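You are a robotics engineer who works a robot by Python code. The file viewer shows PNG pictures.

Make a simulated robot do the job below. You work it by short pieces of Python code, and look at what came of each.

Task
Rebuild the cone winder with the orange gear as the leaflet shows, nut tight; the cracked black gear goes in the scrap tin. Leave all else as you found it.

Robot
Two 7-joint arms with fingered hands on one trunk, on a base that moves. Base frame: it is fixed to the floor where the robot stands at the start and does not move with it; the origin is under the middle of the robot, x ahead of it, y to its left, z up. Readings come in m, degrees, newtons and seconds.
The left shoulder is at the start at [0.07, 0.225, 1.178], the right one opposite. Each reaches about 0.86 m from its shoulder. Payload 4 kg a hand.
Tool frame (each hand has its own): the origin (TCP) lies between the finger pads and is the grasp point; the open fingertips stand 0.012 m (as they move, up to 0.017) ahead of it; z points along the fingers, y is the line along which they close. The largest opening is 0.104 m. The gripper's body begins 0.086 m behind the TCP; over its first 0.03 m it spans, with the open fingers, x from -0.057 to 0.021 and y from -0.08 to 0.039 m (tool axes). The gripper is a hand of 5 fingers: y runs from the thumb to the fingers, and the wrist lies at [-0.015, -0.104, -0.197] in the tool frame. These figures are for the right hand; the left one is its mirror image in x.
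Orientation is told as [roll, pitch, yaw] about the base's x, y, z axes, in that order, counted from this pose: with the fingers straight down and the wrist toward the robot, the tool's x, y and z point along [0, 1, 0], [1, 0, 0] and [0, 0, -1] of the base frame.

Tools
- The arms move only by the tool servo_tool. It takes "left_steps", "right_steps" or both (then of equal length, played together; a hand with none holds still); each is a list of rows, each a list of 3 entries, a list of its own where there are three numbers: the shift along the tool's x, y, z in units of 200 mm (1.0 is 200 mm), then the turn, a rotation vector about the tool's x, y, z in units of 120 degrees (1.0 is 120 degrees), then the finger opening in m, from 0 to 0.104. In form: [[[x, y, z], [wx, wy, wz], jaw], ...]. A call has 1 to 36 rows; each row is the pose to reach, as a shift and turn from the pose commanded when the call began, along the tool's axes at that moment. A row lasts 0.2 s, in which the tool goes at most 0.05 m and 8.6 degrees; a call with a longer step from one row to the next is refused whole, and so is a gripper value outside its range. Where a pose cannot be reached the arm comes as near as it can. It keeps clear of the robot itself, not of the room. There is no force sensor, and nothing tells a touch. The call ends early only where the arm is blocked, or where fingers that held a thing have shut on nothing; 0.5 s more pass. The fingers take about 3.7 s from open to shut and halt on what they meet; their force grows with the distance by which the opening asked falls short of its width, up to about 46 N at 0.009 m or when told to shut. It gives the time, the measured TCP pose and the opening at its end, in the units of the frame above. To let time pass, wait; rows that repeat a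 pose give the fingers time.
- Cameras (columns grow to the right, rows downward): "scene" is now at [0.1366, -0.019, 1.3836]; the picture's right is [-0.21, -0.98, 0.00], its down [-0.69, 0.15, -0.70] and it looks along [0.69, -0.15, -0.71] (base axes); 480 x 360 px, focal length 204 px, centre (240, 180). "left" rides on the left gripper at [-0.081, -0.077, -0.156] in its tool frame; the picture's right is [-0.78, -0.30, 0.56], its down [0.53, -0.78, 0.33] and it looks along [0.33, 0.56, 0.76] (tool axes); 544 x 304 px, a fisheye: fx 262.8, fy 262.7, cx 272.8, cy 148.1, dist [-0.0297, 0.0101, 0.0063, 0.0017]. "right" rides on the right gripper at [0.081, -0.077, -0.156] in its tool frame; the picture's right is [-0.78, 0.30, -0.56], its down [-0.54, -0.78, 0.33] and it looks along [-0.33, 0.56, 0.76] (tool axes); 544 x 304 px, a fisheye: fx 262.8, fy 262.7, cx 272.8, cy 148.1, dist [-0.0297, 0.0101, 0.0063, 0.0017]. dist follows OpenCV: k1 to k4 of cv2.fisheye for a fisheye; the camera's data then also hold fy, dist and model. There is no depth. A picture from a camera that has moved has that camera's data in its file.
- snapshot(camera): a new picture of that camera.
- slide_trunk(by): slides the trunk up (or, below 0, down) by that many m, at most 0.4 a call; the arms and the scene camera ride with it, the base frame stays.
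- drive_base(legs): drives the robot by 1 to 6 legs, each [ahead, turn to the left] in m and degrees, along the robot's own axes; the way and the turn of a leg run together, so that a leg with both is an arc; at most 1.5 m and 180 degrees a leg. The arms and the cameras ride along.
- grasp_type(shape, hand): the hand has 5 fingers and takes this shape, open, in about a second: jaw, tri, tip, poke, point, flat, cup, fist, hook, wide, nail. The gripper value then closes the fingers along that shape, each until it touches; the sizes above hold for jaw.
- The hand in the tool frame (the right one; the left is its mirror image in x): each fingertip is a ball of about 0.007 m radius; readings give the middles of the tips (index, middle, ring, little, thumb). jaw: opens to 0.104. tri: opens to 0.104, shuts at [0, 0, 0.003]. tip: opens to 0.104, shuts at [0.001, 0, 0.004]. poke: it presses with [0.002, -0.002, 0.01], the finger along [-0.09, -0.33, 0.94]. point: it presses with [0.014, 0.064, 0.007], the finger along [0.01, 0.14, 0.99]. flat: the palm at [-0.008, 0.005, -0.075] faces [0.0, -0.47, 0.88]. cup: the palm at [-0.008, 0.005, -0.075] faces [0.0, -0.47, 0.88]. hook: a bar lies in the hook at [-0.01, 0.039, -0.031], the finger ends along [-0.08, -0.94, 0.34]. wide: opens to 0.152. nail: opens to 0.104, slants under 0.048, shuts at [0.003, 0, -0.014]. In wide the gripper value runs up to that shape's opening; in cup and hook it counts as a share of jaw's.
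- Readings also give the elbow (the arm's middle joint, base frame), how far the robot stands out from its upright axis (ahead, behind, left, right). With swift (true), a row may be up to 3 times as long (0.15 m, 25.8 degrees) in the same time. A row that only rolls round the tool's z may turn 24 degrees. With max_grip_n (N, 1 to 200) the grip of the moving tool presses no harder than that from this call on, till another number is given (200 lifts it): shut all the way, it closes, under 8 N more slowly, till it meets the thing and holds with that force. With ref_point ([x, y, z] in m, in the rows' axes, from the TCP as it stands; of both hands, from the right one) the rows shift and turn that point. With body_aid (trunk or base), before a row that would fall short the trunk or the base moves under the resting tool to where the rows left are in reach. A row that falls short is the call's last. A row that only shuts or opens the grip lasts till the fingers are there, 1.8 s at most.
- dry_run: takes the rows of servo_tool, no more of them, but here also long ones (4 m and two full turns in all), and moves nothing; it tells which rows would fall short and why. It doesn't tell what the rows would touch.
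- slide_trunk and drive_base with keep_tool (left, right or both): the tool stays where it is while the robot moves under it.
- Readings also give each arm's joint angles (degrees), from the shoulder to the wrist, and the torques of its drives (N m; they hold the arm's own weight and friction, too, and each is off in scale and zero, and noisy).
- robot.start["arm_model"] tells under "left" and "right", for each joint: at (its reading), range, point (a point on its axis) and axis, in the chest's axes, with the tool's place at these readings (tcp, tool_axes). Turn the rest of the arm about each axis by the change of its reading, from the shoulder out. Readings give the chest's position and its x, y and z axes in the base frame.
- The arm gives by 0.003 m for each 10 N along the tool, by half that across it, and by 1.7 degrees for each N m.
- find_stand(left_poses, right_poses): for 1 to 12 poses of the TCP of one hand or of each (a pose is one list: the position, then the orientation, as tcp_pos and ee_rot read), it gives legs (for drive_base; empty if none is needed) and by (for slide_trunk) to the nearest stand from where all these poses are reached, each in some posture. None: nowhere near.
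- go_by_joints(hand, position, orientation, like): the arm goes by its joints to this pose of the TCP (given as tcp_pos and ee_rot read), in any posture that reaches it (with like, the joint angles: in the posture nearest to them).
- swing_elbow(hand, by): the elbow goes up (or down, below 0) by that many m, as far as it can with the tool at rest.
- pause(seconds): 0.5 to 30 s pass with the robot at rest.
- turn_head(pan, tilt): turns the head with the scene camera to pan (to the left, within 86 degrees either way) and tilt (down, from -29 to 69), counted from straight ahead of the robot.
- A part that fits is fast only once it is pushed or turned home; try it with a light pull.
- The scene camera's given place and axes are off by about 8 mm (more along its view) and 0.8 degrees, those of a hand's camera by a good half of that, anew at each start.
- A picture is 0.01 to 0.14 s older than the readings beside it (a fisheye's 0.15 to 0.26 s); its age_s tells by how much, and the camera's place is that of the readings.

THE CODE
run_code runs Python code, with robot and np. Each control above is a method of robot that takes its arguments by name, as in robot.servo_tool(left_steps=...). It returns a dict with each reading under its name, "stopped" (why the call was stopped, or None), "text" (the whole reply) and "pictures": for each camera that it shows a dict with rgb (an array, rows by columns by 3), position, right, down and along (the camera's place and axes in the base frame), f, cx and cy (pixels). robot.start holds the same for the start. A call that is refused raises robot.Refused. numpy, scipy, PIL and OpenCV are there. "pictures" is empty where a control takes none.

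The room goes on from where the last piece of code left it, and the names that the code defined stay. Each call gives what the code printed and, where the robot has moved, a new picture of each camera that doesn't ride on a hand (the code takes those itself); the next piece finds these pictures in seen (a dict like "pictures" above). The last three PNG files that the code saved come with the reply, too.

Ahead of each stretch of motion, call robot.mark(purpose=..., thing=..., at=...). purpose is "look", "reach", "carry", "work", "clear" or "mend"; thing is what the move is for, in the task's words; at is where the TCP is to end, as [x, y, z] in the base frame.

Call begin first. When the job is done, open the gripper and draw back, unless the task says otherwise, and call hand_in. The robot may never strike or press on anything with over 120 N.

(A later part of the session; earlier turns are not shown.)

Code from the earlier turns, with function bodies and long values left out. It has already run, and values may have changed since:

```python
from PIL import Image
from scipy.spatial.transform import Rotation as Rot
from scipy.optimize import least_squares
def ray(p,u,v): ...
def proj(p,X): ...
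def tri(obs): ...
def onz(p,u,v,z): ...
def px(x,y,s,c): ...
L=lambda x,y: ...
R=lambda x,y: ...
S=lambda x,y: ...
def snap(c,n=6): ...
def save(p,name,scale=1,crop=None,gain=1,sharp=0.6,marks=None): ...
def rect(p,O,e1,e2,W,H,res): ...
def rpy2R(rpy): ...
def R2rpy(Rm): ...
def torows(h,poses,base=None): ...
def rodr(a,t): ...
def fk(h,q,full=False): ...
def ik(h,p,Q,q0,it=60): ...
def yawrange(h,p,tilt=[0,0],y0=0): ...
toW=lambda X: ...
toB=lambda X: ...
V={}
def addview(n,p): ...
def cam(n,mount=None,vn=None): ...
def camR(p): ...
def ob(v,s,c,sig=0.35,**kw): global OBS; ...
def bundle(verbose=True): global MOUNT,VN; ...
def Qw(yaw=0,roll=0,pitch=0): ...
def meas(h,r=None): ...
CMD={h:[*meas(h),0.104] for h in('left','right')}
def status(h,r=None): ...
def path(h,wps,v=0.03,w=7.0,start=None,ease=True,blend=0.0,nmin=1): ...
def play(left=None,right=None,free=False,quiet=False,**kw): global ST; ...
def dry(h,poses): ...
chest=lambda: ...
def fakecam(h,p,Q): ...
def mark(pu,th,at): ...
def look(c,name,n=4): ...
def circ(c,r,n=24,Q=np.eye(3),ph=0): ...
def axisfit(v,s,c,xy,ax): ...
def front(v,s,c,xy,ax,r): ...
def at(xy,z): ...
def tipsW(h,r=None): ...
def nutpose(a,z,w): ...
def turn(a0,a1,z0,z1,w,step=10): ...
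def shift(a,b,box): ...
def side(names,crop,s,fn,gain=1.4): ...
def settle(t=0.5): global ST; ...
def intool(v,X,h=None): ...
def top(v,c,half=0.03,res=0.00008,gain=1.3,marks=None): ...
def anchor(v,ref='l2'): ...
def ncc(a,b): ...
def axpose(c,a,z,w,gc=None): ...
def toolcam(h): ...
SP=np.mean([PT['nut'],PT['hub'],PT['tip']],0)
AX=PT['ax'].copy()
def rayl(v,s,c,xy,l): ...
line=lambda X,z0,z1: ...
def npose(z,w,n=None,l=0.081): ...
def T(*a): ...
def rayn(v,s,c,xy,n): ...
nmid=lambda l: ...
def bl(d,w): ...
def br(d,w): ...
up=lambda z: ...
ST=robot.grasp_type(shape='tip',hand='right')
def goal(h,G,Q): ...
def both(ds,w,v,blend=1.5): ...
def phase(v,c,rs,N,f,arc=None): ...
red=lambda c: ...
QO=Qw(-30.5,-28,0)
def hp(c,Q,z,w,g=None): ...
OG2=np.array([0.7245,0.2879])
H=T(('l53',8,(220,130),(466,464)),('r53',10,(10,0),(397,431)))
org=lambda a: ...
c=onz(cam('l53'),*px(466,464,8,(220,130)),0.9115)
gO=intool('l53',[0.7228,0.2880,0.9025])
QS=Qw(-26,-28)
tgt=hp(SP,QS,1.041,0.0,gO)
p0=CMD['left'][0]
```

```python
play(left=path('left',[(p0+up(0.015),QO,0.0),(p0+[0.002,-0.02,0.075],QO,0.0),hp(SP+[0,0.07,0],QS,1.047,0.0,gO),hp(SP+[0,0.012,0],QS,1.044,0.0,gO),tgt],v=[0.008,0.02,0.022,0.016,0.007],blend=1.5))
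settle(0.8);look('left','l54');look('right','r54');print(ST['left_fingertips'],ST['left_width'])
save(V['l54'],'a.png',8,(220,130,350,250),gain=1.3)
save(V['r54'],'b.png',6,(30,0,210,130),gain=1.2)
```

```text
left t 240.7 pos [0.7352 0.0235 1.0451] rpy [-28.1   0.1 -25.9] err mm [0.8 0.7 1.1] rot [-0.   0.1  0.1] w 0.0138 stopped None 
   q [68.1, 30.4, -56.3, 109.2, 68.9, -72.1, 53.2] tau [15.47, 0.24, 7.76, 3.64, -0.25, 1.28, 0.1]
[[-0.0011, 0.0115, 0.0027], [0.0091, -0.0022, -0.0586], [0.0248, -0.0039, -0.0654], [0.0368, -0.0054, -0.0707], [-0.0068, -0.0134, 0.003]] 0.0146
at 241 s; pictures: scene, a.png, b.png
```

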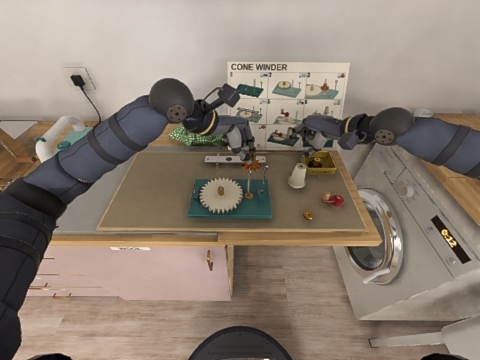

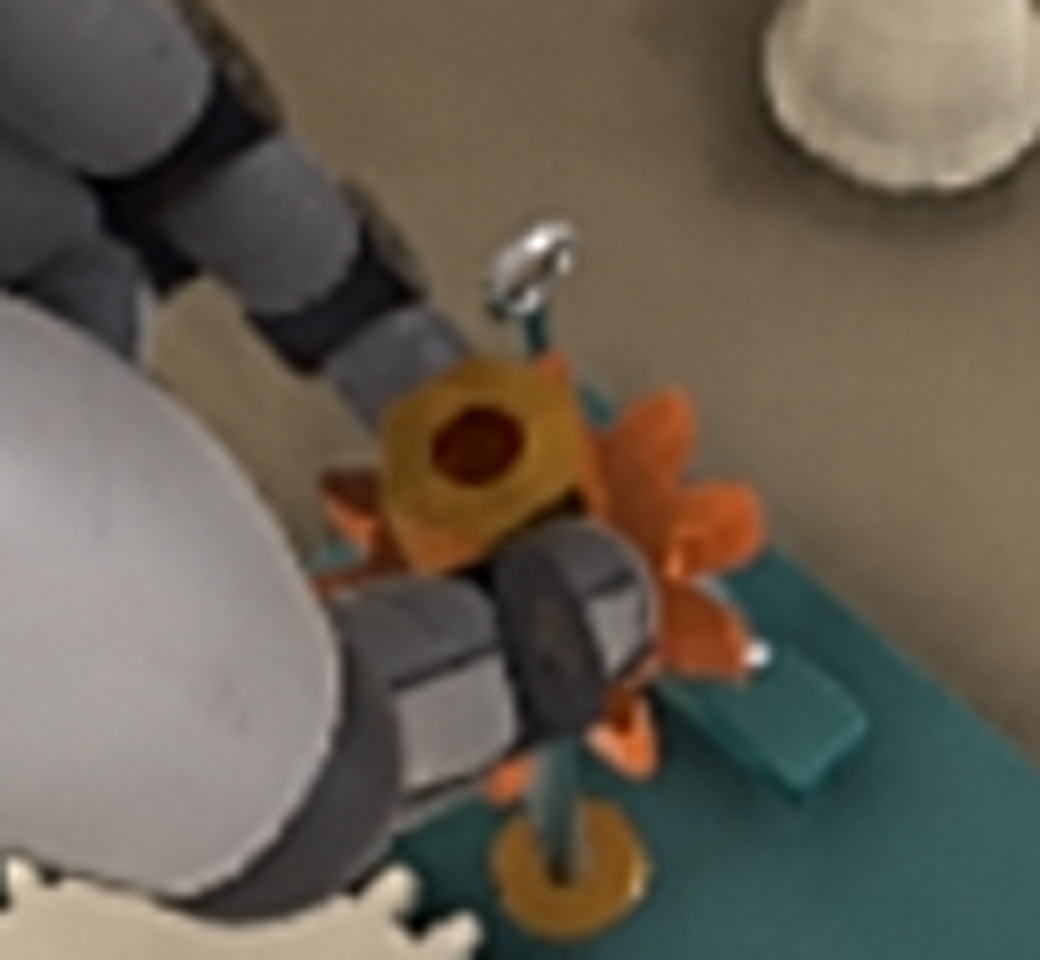

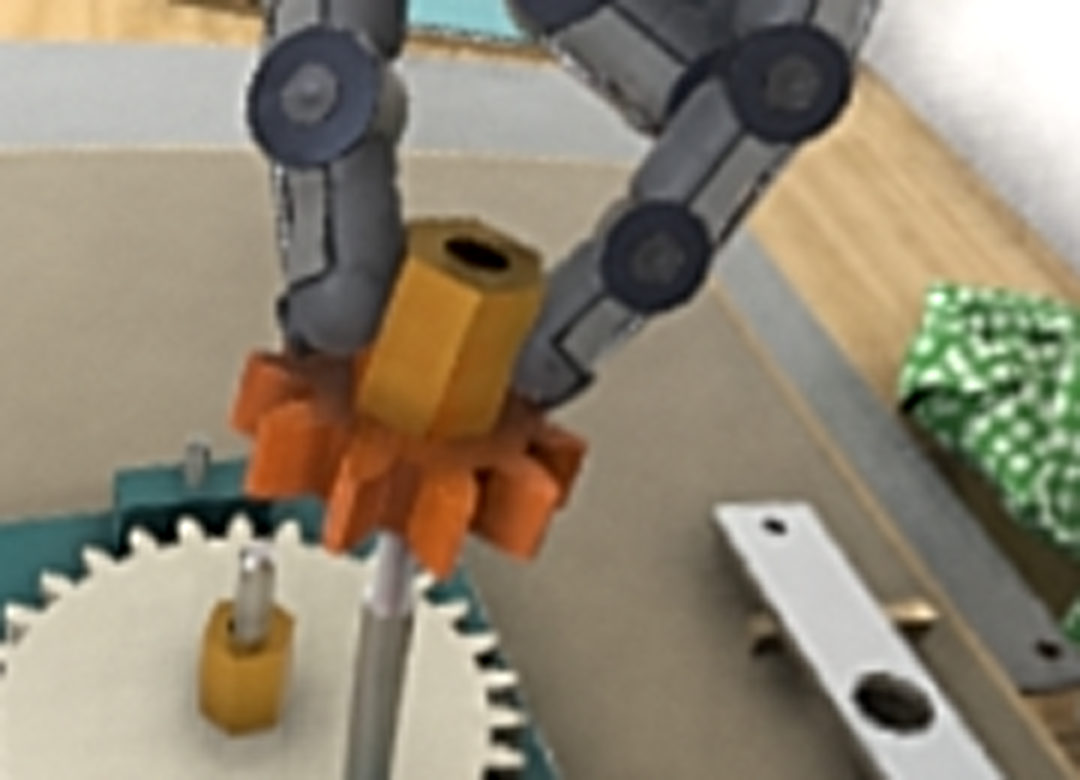

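```python
def gmodel():
    hx=circ([0,0,0],0.0104,6);tt=circ([0,0,0],0.024,10)
    return dict(top=hx+up(0.03),base=hx+up(0.01),tt=tt+up(0.01),tb=tt,hole=np.array([up(0.03)]))
GM=gmodel()
def gfit(obs,x0,M=None):
    M=M or GM
    def f(x):
        R=Rot.from_rotvec([x[3],x[4],0]).as_matrix()@Rot.from_rotvec([0,0,x[5]]).as_matrix();r=[]
        for v,s,c,k,pts,sg in obs:
            uv=proj(CC[v],x[:3]+M[k]@R.T)
            for q in pts:
                d=uv-np.array(px(*q,s,c));r.append(d[np.argmin(np.linalg.norm(d,axis=1))]/sg)
        return np.concatenate(r)
    CC={o[0]:cam(o[0]) for o in obs};best=None
    for a in range(-90,90,6):
        s=least_squares(f,np.r_[x0[:5],np.radians(a)],x_scale=[1e-3]*3+[.05]*3,loss='soft_l1')
        if best is None or s.cost<best.cost: best=s
    x=best.x;R=Rot.from_rotvec([x[3],x[4],0]).as_matrix()@Rot.from_rotvec([0,0,x[5]]).as_matrix()
    print('bottom',x[:3],'axis',R[:,2],'tilt',np.degrees(x[3:5]).round(1),'spin',np.degrees(x[5]).round(1),'rms',np.sqrt(np.mean(best.fun**2)).round(2));return x[:3],R
def gpts(b,R,M=None): return b+np.concatenate(list((M or GM).values()))@R.T
a=('r54',6,(30,0));b=('l54',8,(220,130))
obs=[(*a,'top',[(410,222),(470,217),(537,250),(541,284),(470,290),(404,253)],1),(*a,'hole',[(478,255)],.4),(*a,'base',[(357,408),(427,438),(497,432)],1),
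(*a,'tt',[(252,354),(340,487),(445,510),(555,490),(585,443)],1.5),(*a,'tb',[(233,415),(250,492),(328,548),(437,577),(530,558),(565,503)],1),
(*b,'hole',[(477,447)],.4),(*b,'top',[(386,408),(472,358),(583,480),(385,510)],1.5)]
Gb,GRm=gfit(obs,[0.729,0.021,1.022,0.1,0.2])
fx=[at(AX,0.945),at(SP,0.8975),at(SP,1.0125),at(SP,0.998),[0.7322,-0.0177,0.9205],[0.7337,0.1777,0.9205]]
save(V['l54'],'a.png',8,(220,130,350,250),gain=1.3,marks=proj(cam('l54'),np.r_[gpts(Gb,GRm),fx]))
save(V['r54'],'b.png',8,(40,0,170,130),gain=1.2,marks=proj(cam('r54'),np.r_[gpts(Gb,GRm),fx]))
print(tipsW('left')[[0,4]])
```

```text
bottom [0.7293 0.0197 1.0235] axis [ 0.1014 -0.0221  0.9946] tilt [1.3 5.8] spin 15.6 rms 0.75
[[0.7445 0.0166 1.0432]
 [0.7199 0.0228 1.0457]]
at 241 s; pictures: a.png, b.png
```

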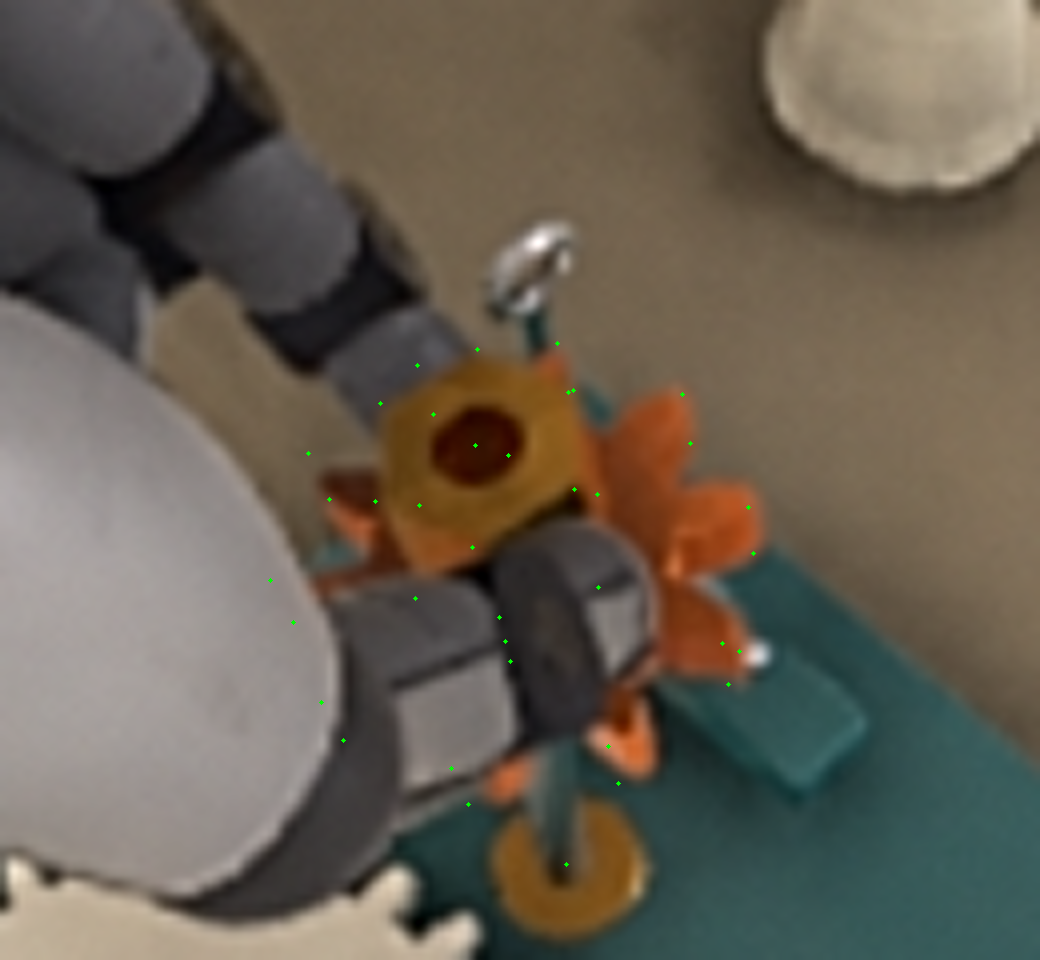

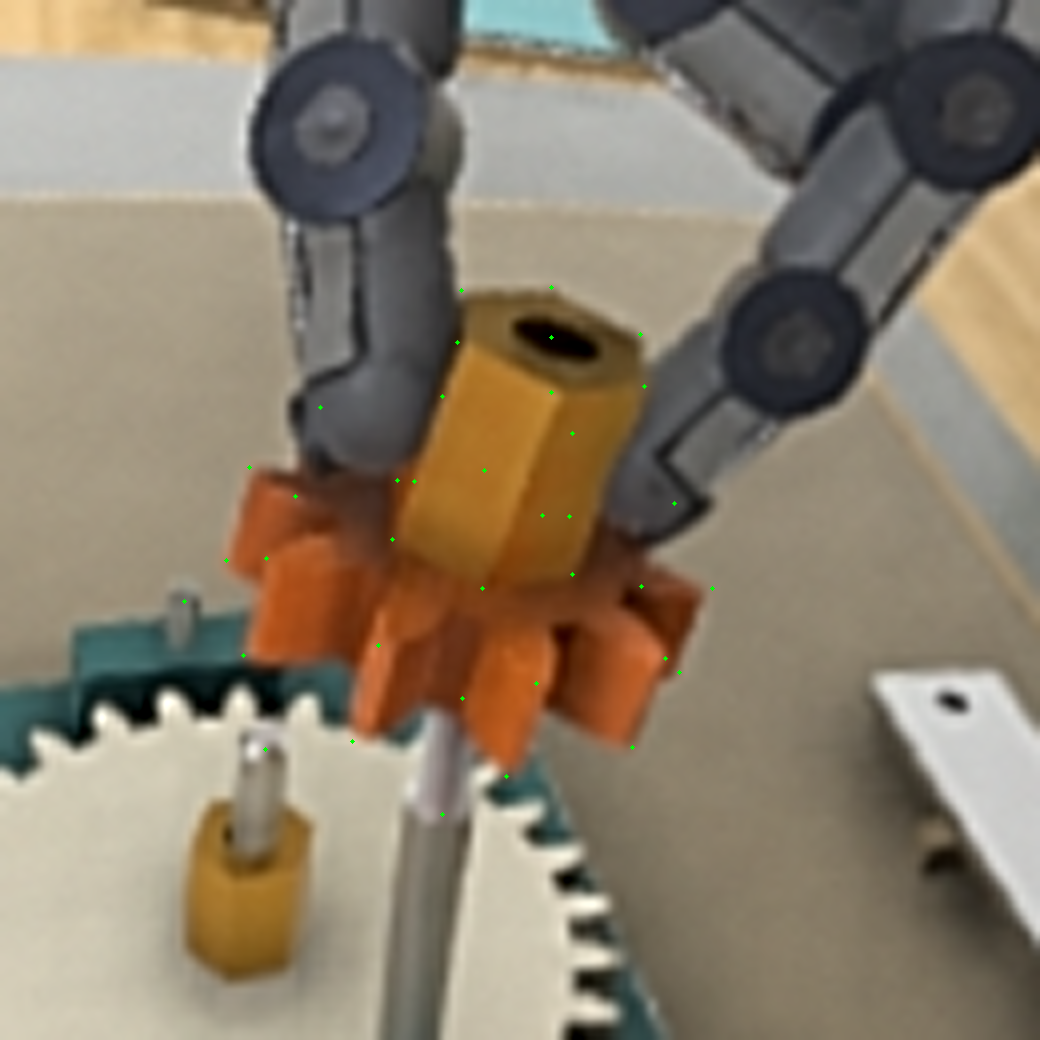

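```python
Rz=lambda a:Rot.from_euler('z',a,degrees=True).as_matrix()
def held(h,b,R,use='meas'):
    p,Q=meas(h) if use=='meas' else CMD[h][:2]
    return ((b-p)@Q,Q.T@R)
def objpose(H,b,R,w): Q=R@H[1].T;return (np.array(b)-Q@H[0],Q,w)
HG=held('left',Gb,GRm)
print([ (j['range']) for j in robot.start['arm_model']['left']['joints']] if 'joints' in robot.start['arm_model']['left'] else robot.start['arm_model']['left'])
for sp in (29.8,-6.2):
    ps=[objpose(HG,at(SP,z),Rz(sp),0.0) for z in (1.016,0.98,0.94,0.8978)];print(R2rpy(ps[0][1]),ps[0][0]);r=robot.dry_run(left_steps=torows('left',ps));print(r['text'][:300])
```

```text
{'at': [83.68, 28.38, -59.24, 101.61, 54.15, -102.23, 58.88], 'range': [[-66.0, 170.0], [-23.0, 147.0], [-147.0, 147.0], [2.0, 144.0], [-164.0, 164.0], [-115.0, 115.0], [-172.0, 172.0]], 'point': [[0.0698, 0.1551, 0.0001], [0.0698, 0.2251, 0.0001], [0.1564, 0.2722, -0.0095], [0.3676, 0.3668, -0.0226], [0.4141, 0.2902, 0.0244], [0.4724, 0.1139, 0.1242], [0.5055, 0.1139, 0.0802]], 'axis': [[0.0, -1.0, 0.0001], [0.1099, 0.0001, 0.9939], [-0.8745, -0.4753, 0.0967], [0.1472, -0.4501, -0.8808], [-0.2768, 0.8362, -0.4735], [-0.6835, -0.5177, -0.5146], [-0.6015, 0.0, 0.7989]], 'slides': [False, False, False, False, False, False, False], 'tcp': [0.5768, 0.0989, -0.0731], 'tool_axes': [[-0.0007, 1.0, -0.0005], [1.0, 0.0007, -0.0004], [-0.0004, -0.0005, -1.0]]}
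[-26.6928  -5.6898 -11.7338] [0.7349 0.0264 1.038 ]
every row is in reach
left fingertips at the last pose, as now bent (base frame): [[0.705, -0.247, 0.92], [0.709, -0.206, 0.969], [0.716, -0.191, 0.967], [0.722, -0.178, 0.967], [0.68, -0.237, 0.921]]
[-26.6928  -5.6898 -47.7338] [0.7375 0.024  1.038 ]
every row is in reach
left fingertips at the last pose, as now bent (base frame): [[0.7, -0.254, 0.92], [0.727, -0.223, 0.969], [0.742, -0.215, 0.967], [0.754, -0.208, 0.967], [0.685, -0.231, 0.921]]
at 241 s; pictures: scene
```

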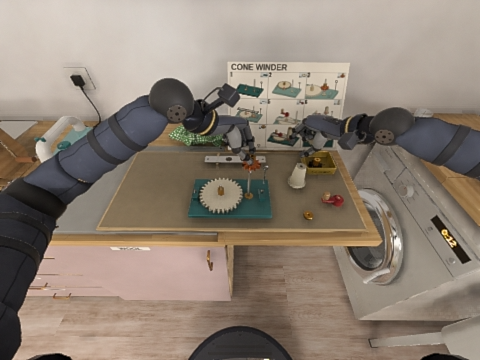

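```python
EL=np.array([0.0005,0.0,0.0003])   # reading minus command
gp=lambda z,sp=29.8,w=0.0,d=(0,0,0): objpose(HG,at(SP,z)-EL+d,Rz(sp),w)
mark('carry','orange gear',gp(0.8978)[0])
play(left=path('left',[gp(1.0158)],v=0.004,w=4))
settle(0.6);look('left','l55');look('right','r55');print(ST['left_fingertips'],ST['left_width'])
def objnow(h,H): p,Q=meas(h);return p+Q@H[0],Q@H[1]
b1,R1=objnow('left',HG);print(b1)
save(V['l55'],'a.png',8,(220,130,350,260),gain=1.3,marks=proj(cam('l55'),np.r_[gpts(b1,R1),fx]))
save(V['r55'],'b.png',8,(40,0,170,130),gain=1.2,marks=proj(cam('r55'),np.r_[gpts(b1,R1),fx]))
```

```text
left t 242.9 pos [0.7353 0.025  1.0389] rpy [-26.7  -5.8 -11.6] err mm [ 0.9 -1.5  1.4] rot [-0.  -0.1  0.1] w 0.0125 stopped None 
   q [66.4, 31.6, -59.3, 119.2, 49.5, -75.1, 73.4] tau [14.66, -0.59, 7.29, 3.39, -0.75, 0.99, 0.11]
[[-0.0016, 0.0125, 0.0036], [0.0091, -0.0022, -0.0586], [0.0248, -0.0039, -0.0654], [0.0368, -0.0054, -0.0707], [-0.0023, -0.0153, 0.0035]] 0.0125
[0.7315 0.0201 1.0152]
at 243 s; pictures: scene, a.png, b.png
```

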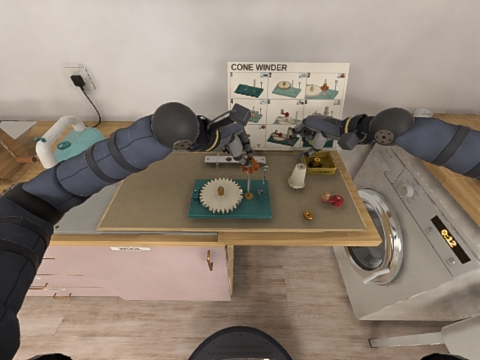

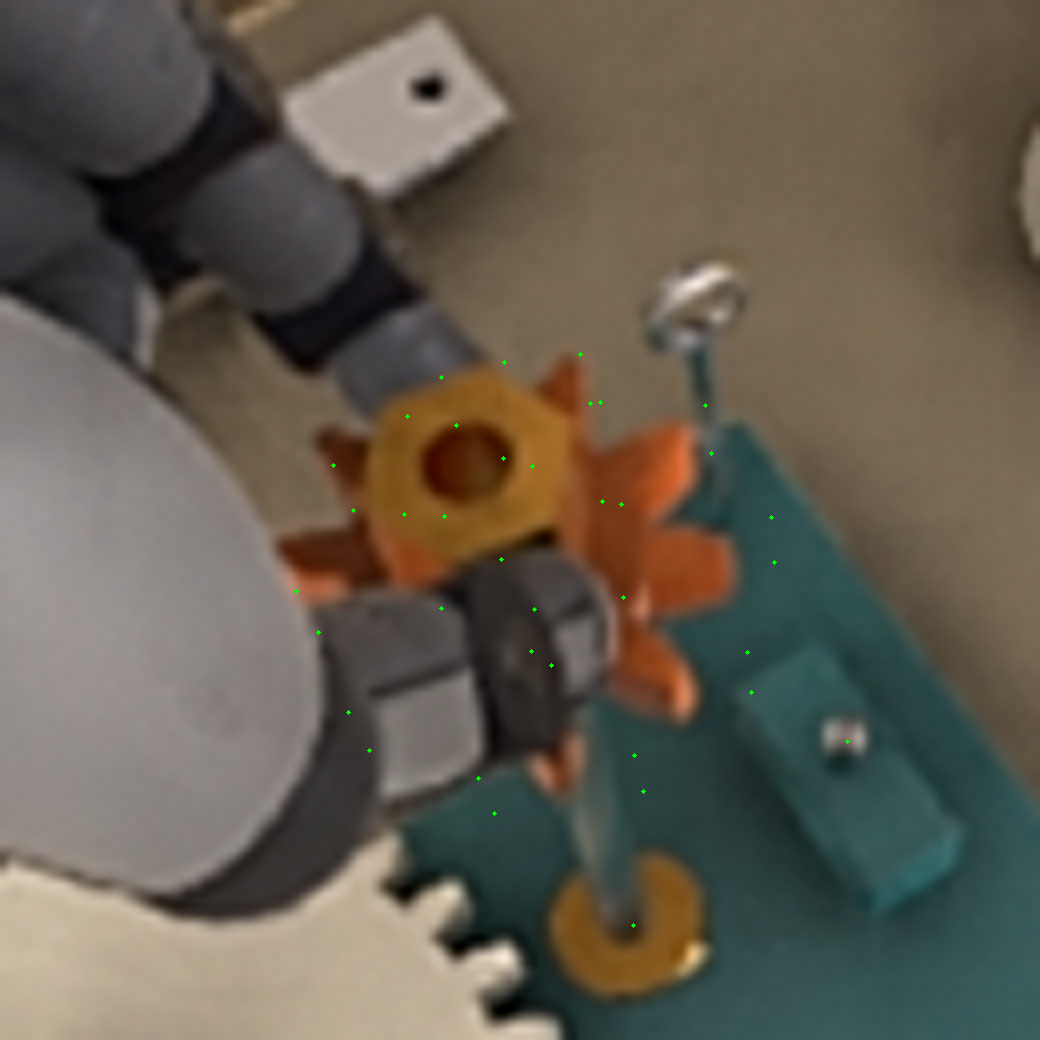

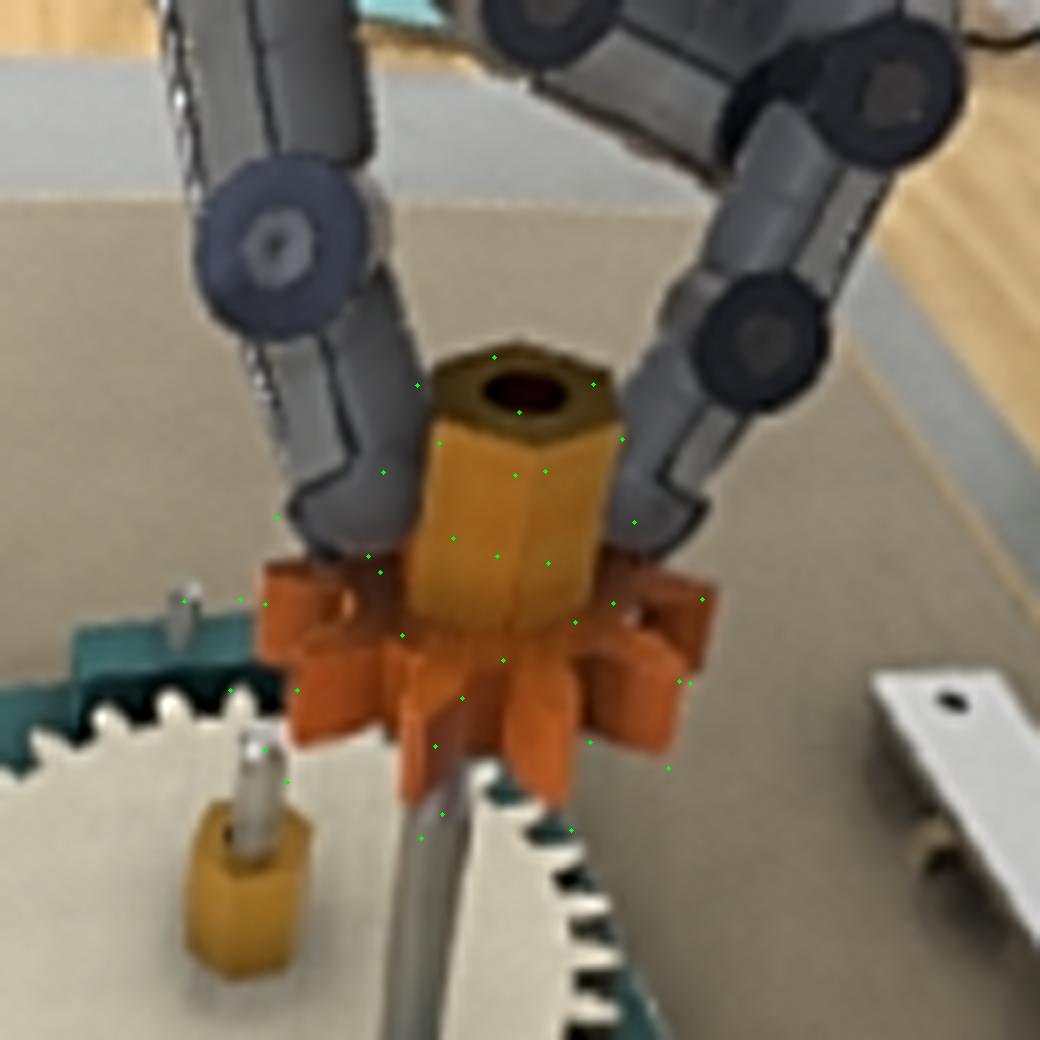

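```python
a=('r55',8,(40,0));b=('l55',8,(220,130))
obs=[(*a,'top',[(436,369),(520,342),(610,372),(619,421),(532,446),(432,417)],1),(*a,'hole',[(525,392)],.4),(*a,'base',[(411,607),(512,640),(592,610)],1),
(*a,'tt',[(265,567),(297,655),(415,708),(572,714),(682,660),(716,585)],1.5),(*a,'tb',[(260,658),(296,745),(408,805),(560,808),(666,752),(700,670)],1),
(*b,'hole',[(467,463)],.4),(*b,'top',[(383,412),(487,367),(572,420),(555,522),(450,562),(366,505)],1.5),(*b,'tt',[(690,425),(735,562),(690,690),(572,358)],2)]
Gb,GRm=gfit(obs,[0.733,0.021,1.016,0.,0.])
save(V['l55'],'a.png',8,(220,130,350,260),gain=1.3,marks=proj(cam('l55'),np.r_[gpts(Gb,GRm),fx]))
save(V['r55'],'b.png',8,(40,0,170,130),gain=1.2,marks=proj(cam('r55'),np.r_[gpts(Gb,GRm),fx]))
print(tipsW('left')[[0,4]])
```

```text
bottom [0.7347 0.0229 1.0155] axis [-0.0647  0.0096  0.9979] tilt [-0.5 -3.7] spin 20.7 rms 0.44
[[0.7457 0.0197 1.036 ]
 [0.7185 0.0248 1.0336]]
at 243 s; pictures: a.png, b.png
```

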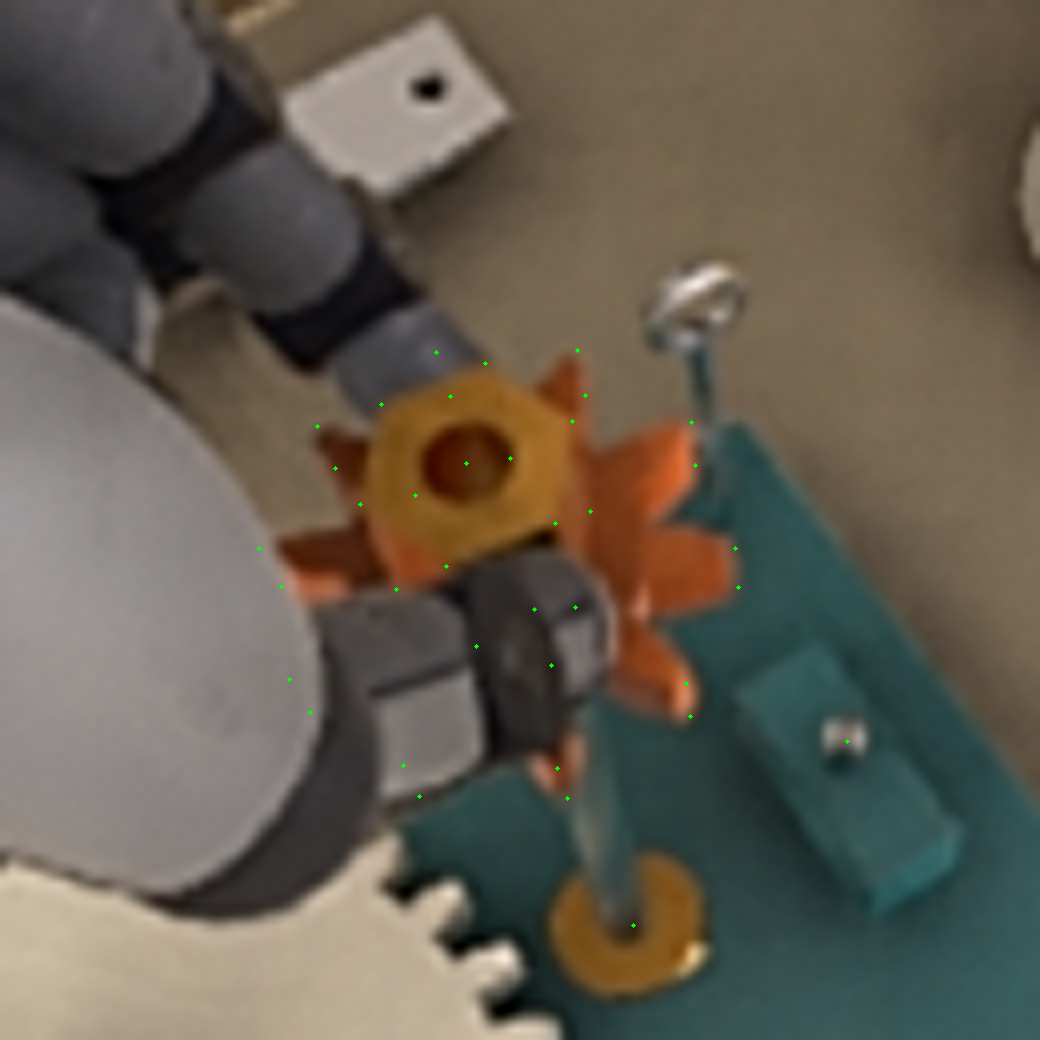

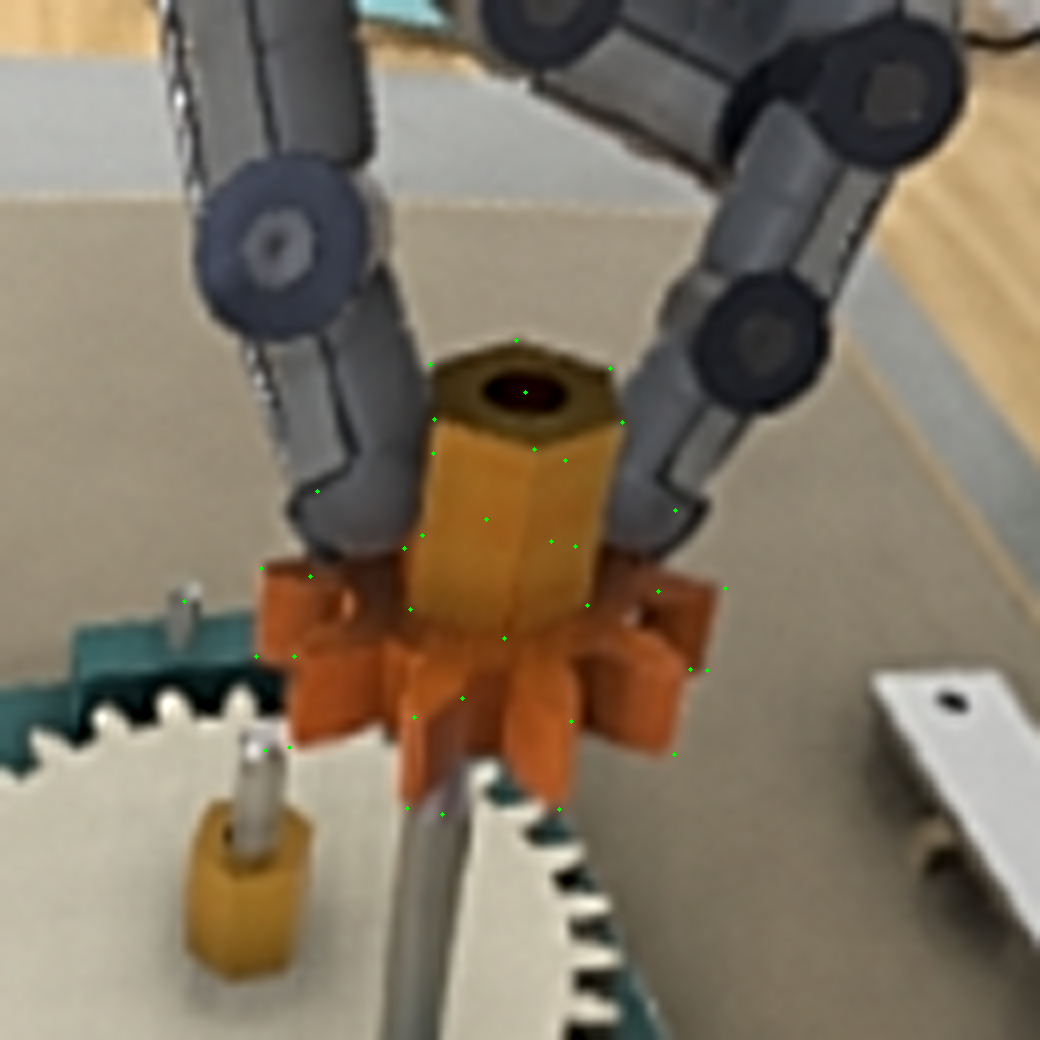

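```python
HG=held('left',Gb,GRm);EL=np.array([0.0009,-0.0012,0.0012])
play(left=path('left',[gp(1.015,22),gp(1.004,22)],v=[0.0015,0.004],w=2))
settle(0.5);look('left','l56');look('right','r56');print(ST['left_fingertips'],ST['left_width'])
b1,R1=objnow('left',HG);print(b1)
save(V['l56'],'a.png',8,(220,130,350,260),gain=1.3,marks=proj(cam('l56'),np.r_[gpts(b1,R1),fx]))
save(V['r56'],'b.png',8,(40,10,170,140),gain=1.2,marks=proj(cam('r56'),np.r_[gpts(b1,R1),fx]))
```

```text
left t 245.2 pos [0.7315 0.0239 1.0257] rpy [-26.8  -2.3 -10.6] err mm [-0.6 -0.7  1.2] rot [ 0.1 -0.3 -0.2] w 0.0143 stopped None 
   q [65.7, 30.7, -59.8, 118.0, 50.4, -76.5, 74.5] tau [14.72, -0.39, 7.24, 3.17, -0.7, 1.15, 0.08]
[[-0.0016, 0.0125, 0.0036], [0.0091, -0.0022, -0.0586], [0.0248, -0.0039, -0.0654], [0.0368, -0.0054, -0.0707], [-0.0009, -0.0135, 0.0033]] 0.0143
[0.731  0.0218 1.004 ]
at 246 s; pictures: scene, a.png, b.png
```

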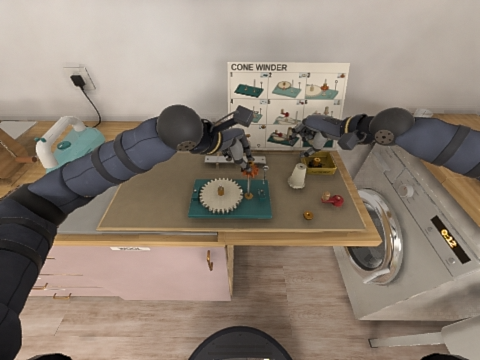

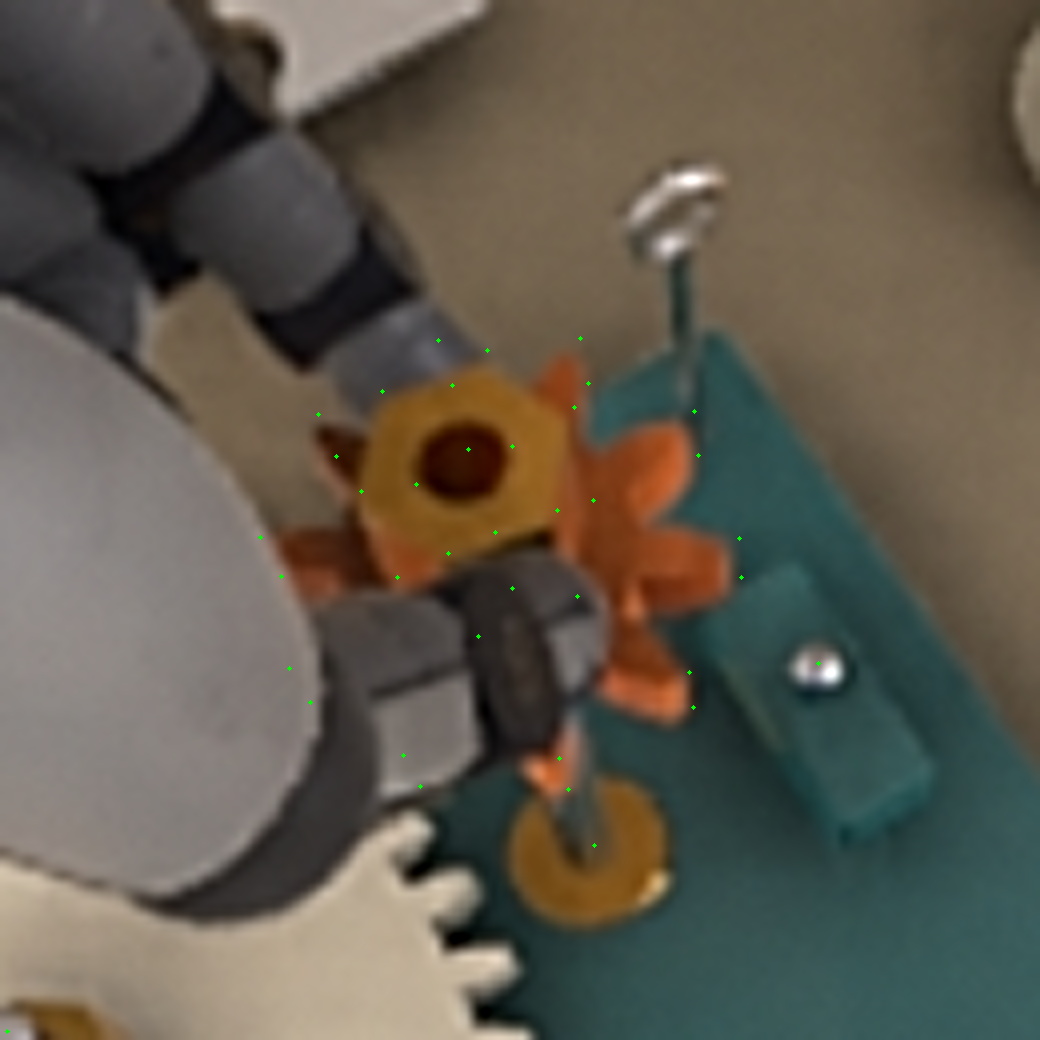

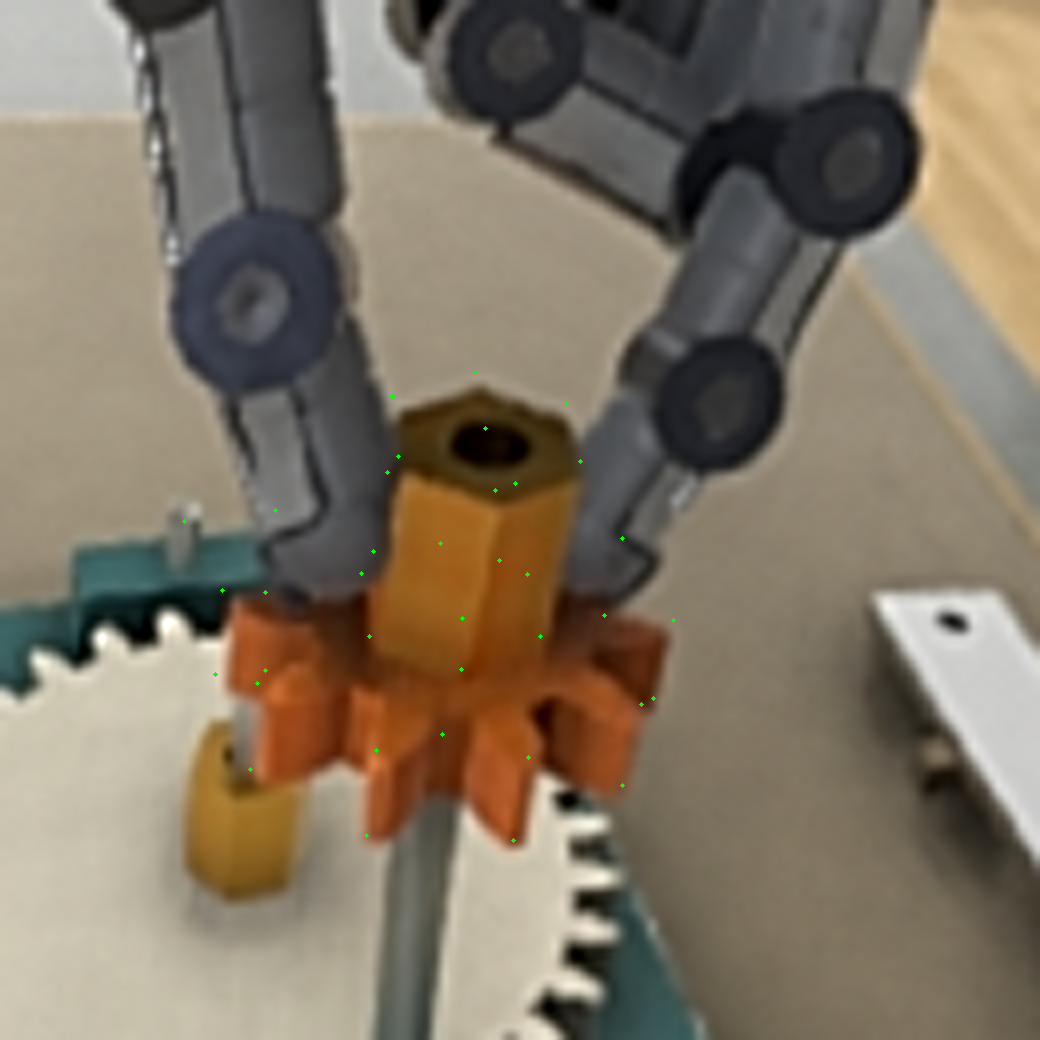

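```python
EL=np.array([0.0002,-0.0010,0.0012])
play(left=path('left',[gp(0.988,24)],v=0.004,w=2))
settle(0.5);look('left','l57');look('right','r57');print(ST['left_fingertips'],ST['left_width'])
b1,R1=objnow('left',HG);print(b1)
save(V['l57'],'a.png',8,(220,130,350,260),gain=1.3,marks=proj(cam('l57'),np.r_[gpts(b1,R1),fx]))
save(V['r57'],'b.png',8,(40,20,170,150),gain=1.2,marks=proj(cam('r57'),np.r_[gpts(b1,R1),fx]))
```

```text
left t 247.3 pos [0.7321 0.0251 1.0111] rpy [-26.8  -2.   -8.6] err mm [-0.6  0.7  2.6] rot [ 0.1  0.  -0.2] w 0.0143 stopped None 
   q [63.9, 30.6, -60.8, 118.4, 47.3, -76.5, 76.8] tau [14.59, -0.43, 7.1, 3.19, -0.82, 0.91, 0.09]
[[-0.0008, 0.0133, 0.0039], [0.0091, -0.0022, -0.0586], [0.0248, -0.0039, -0.0654], [0.0368, -0.0054, -0.0707], [0.0006, -0.0149, 0.0022]] 0.0143
[0.7315 0.0229 0.9891]
at 248 s; pictures: scene, a.png, b.png
```

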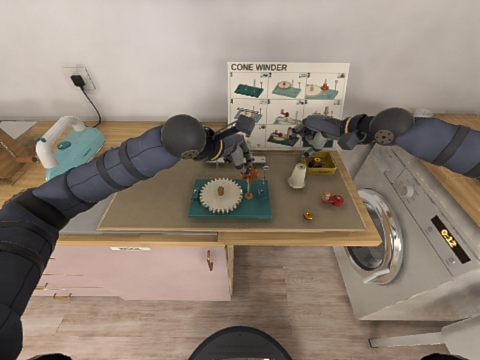

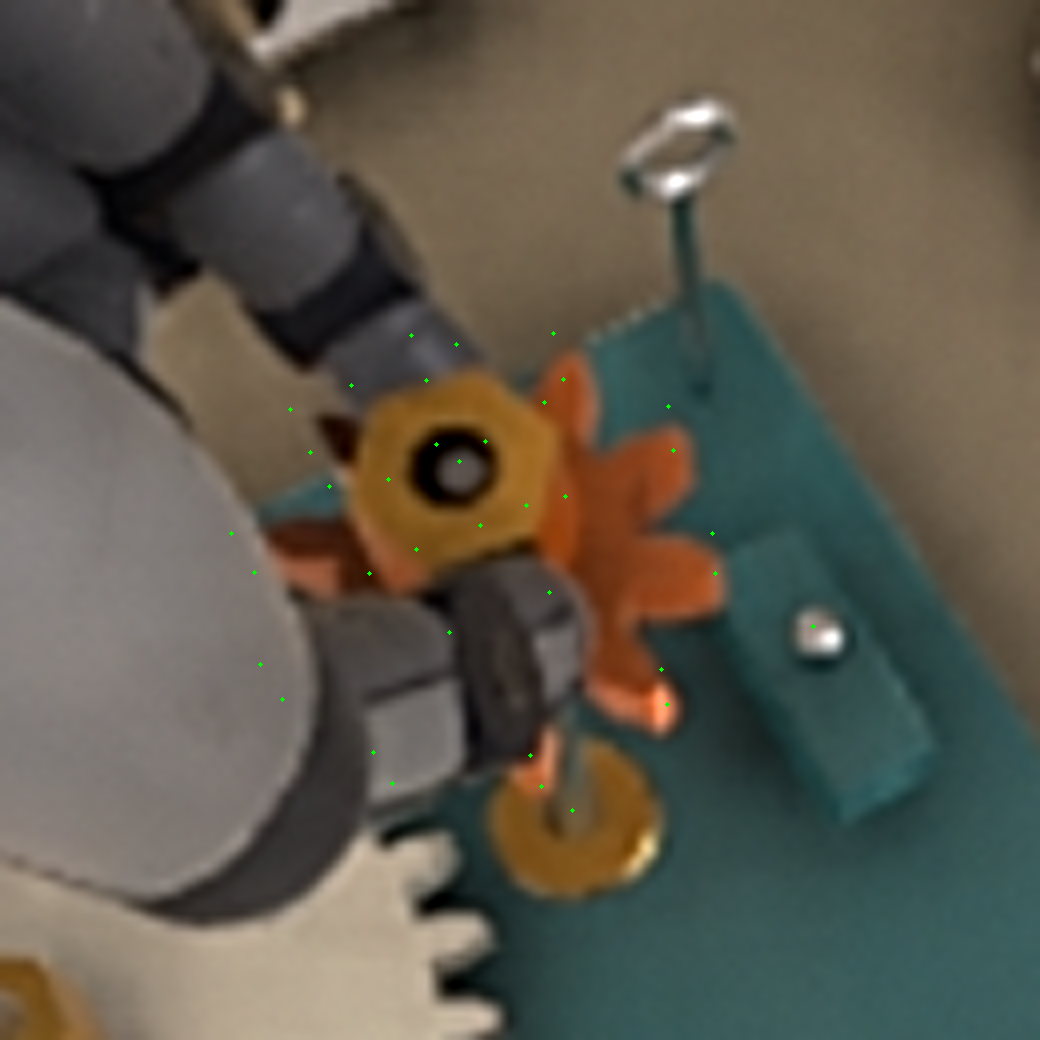

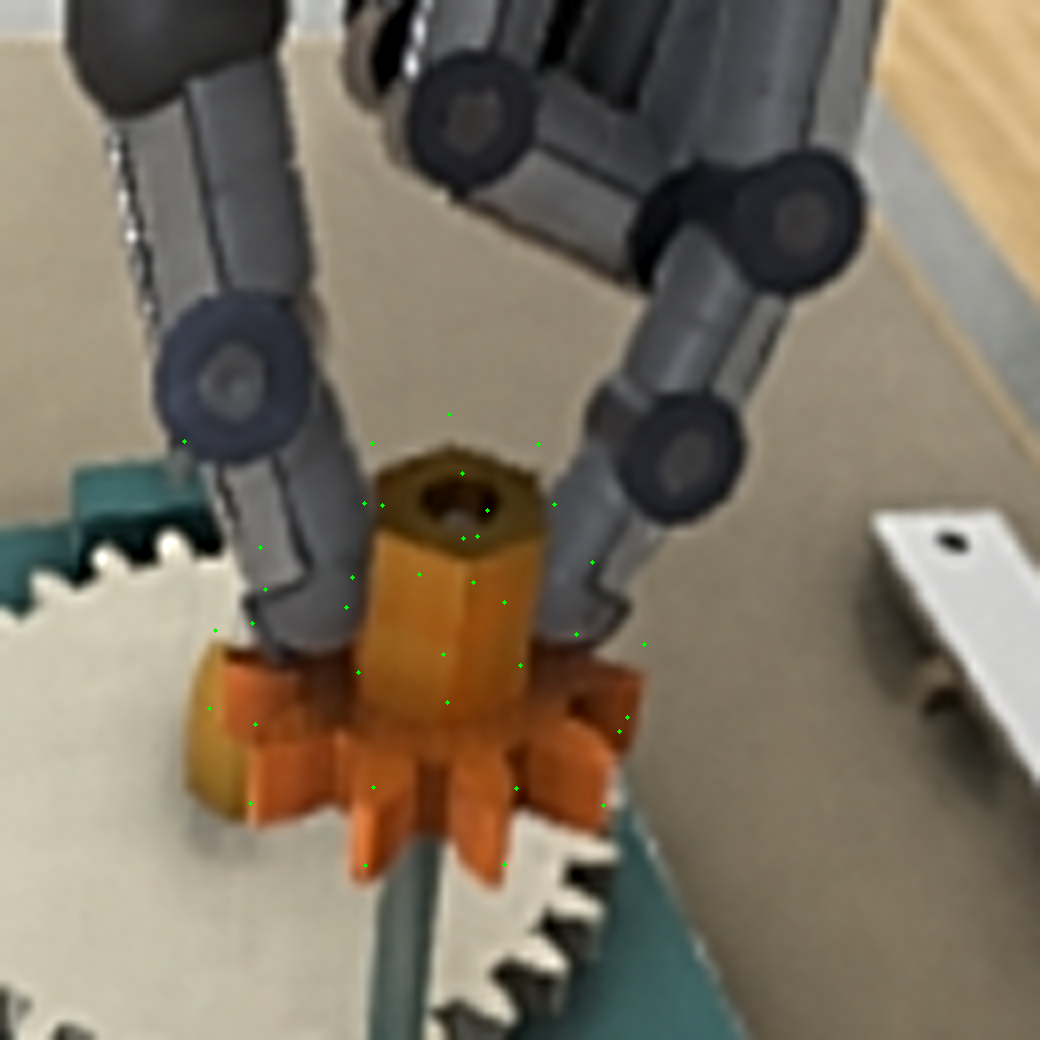

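```python
play(left=path('left',[gp(0.914,31.5)],v=0.010,w=2))
settle(0.5);look('left','l58');look('right','r58');print(ST['left_fingertips'],ST['left_width'])
b1,R1=objnow('left',HG);print(b1)
save(V['l58'],'a.png',7,(210,110,360,270),gain=1.3,marks=proj(cam('l58'),np.r_[gpts(b1,R1),fx]))
save(V['r58'],'b.png',8,(20,80,150,210),gain=1.2,marks=proj(cam('r58'),np.r_[gpts(b1,R1),fx,circ(at(AX,0.9078),0.064,30,ph=7.4)]))
```

```text
left t 250.0 pos [0.7325 0.0247 0.9356] rpy [-27.1  -2.   -0.9] err mm [0.  0.2 1.1] rot [-0.2  0.1  0. ] w 0.0143 stopped None 
   q [55.2, 30.1, -66.2, 118.6, 31.7, -74.7, 85.5] tau [13.91, -0.48, 7.31, 4.89, -0.91, 0.82, 0.11]
[[-0.001, 0.0123, 0.004], [0.0091, -0.0022, -0.0586], [0.0248, -0.0039, -0.0654], [0.0368, -0.0054, -0.0707], [-0.0008, -0.0139, 0.0027]] 0.0143
[0.7323 0.0224 0.914 ]
at 250 s; pictures: scene, a.png, b.png
```

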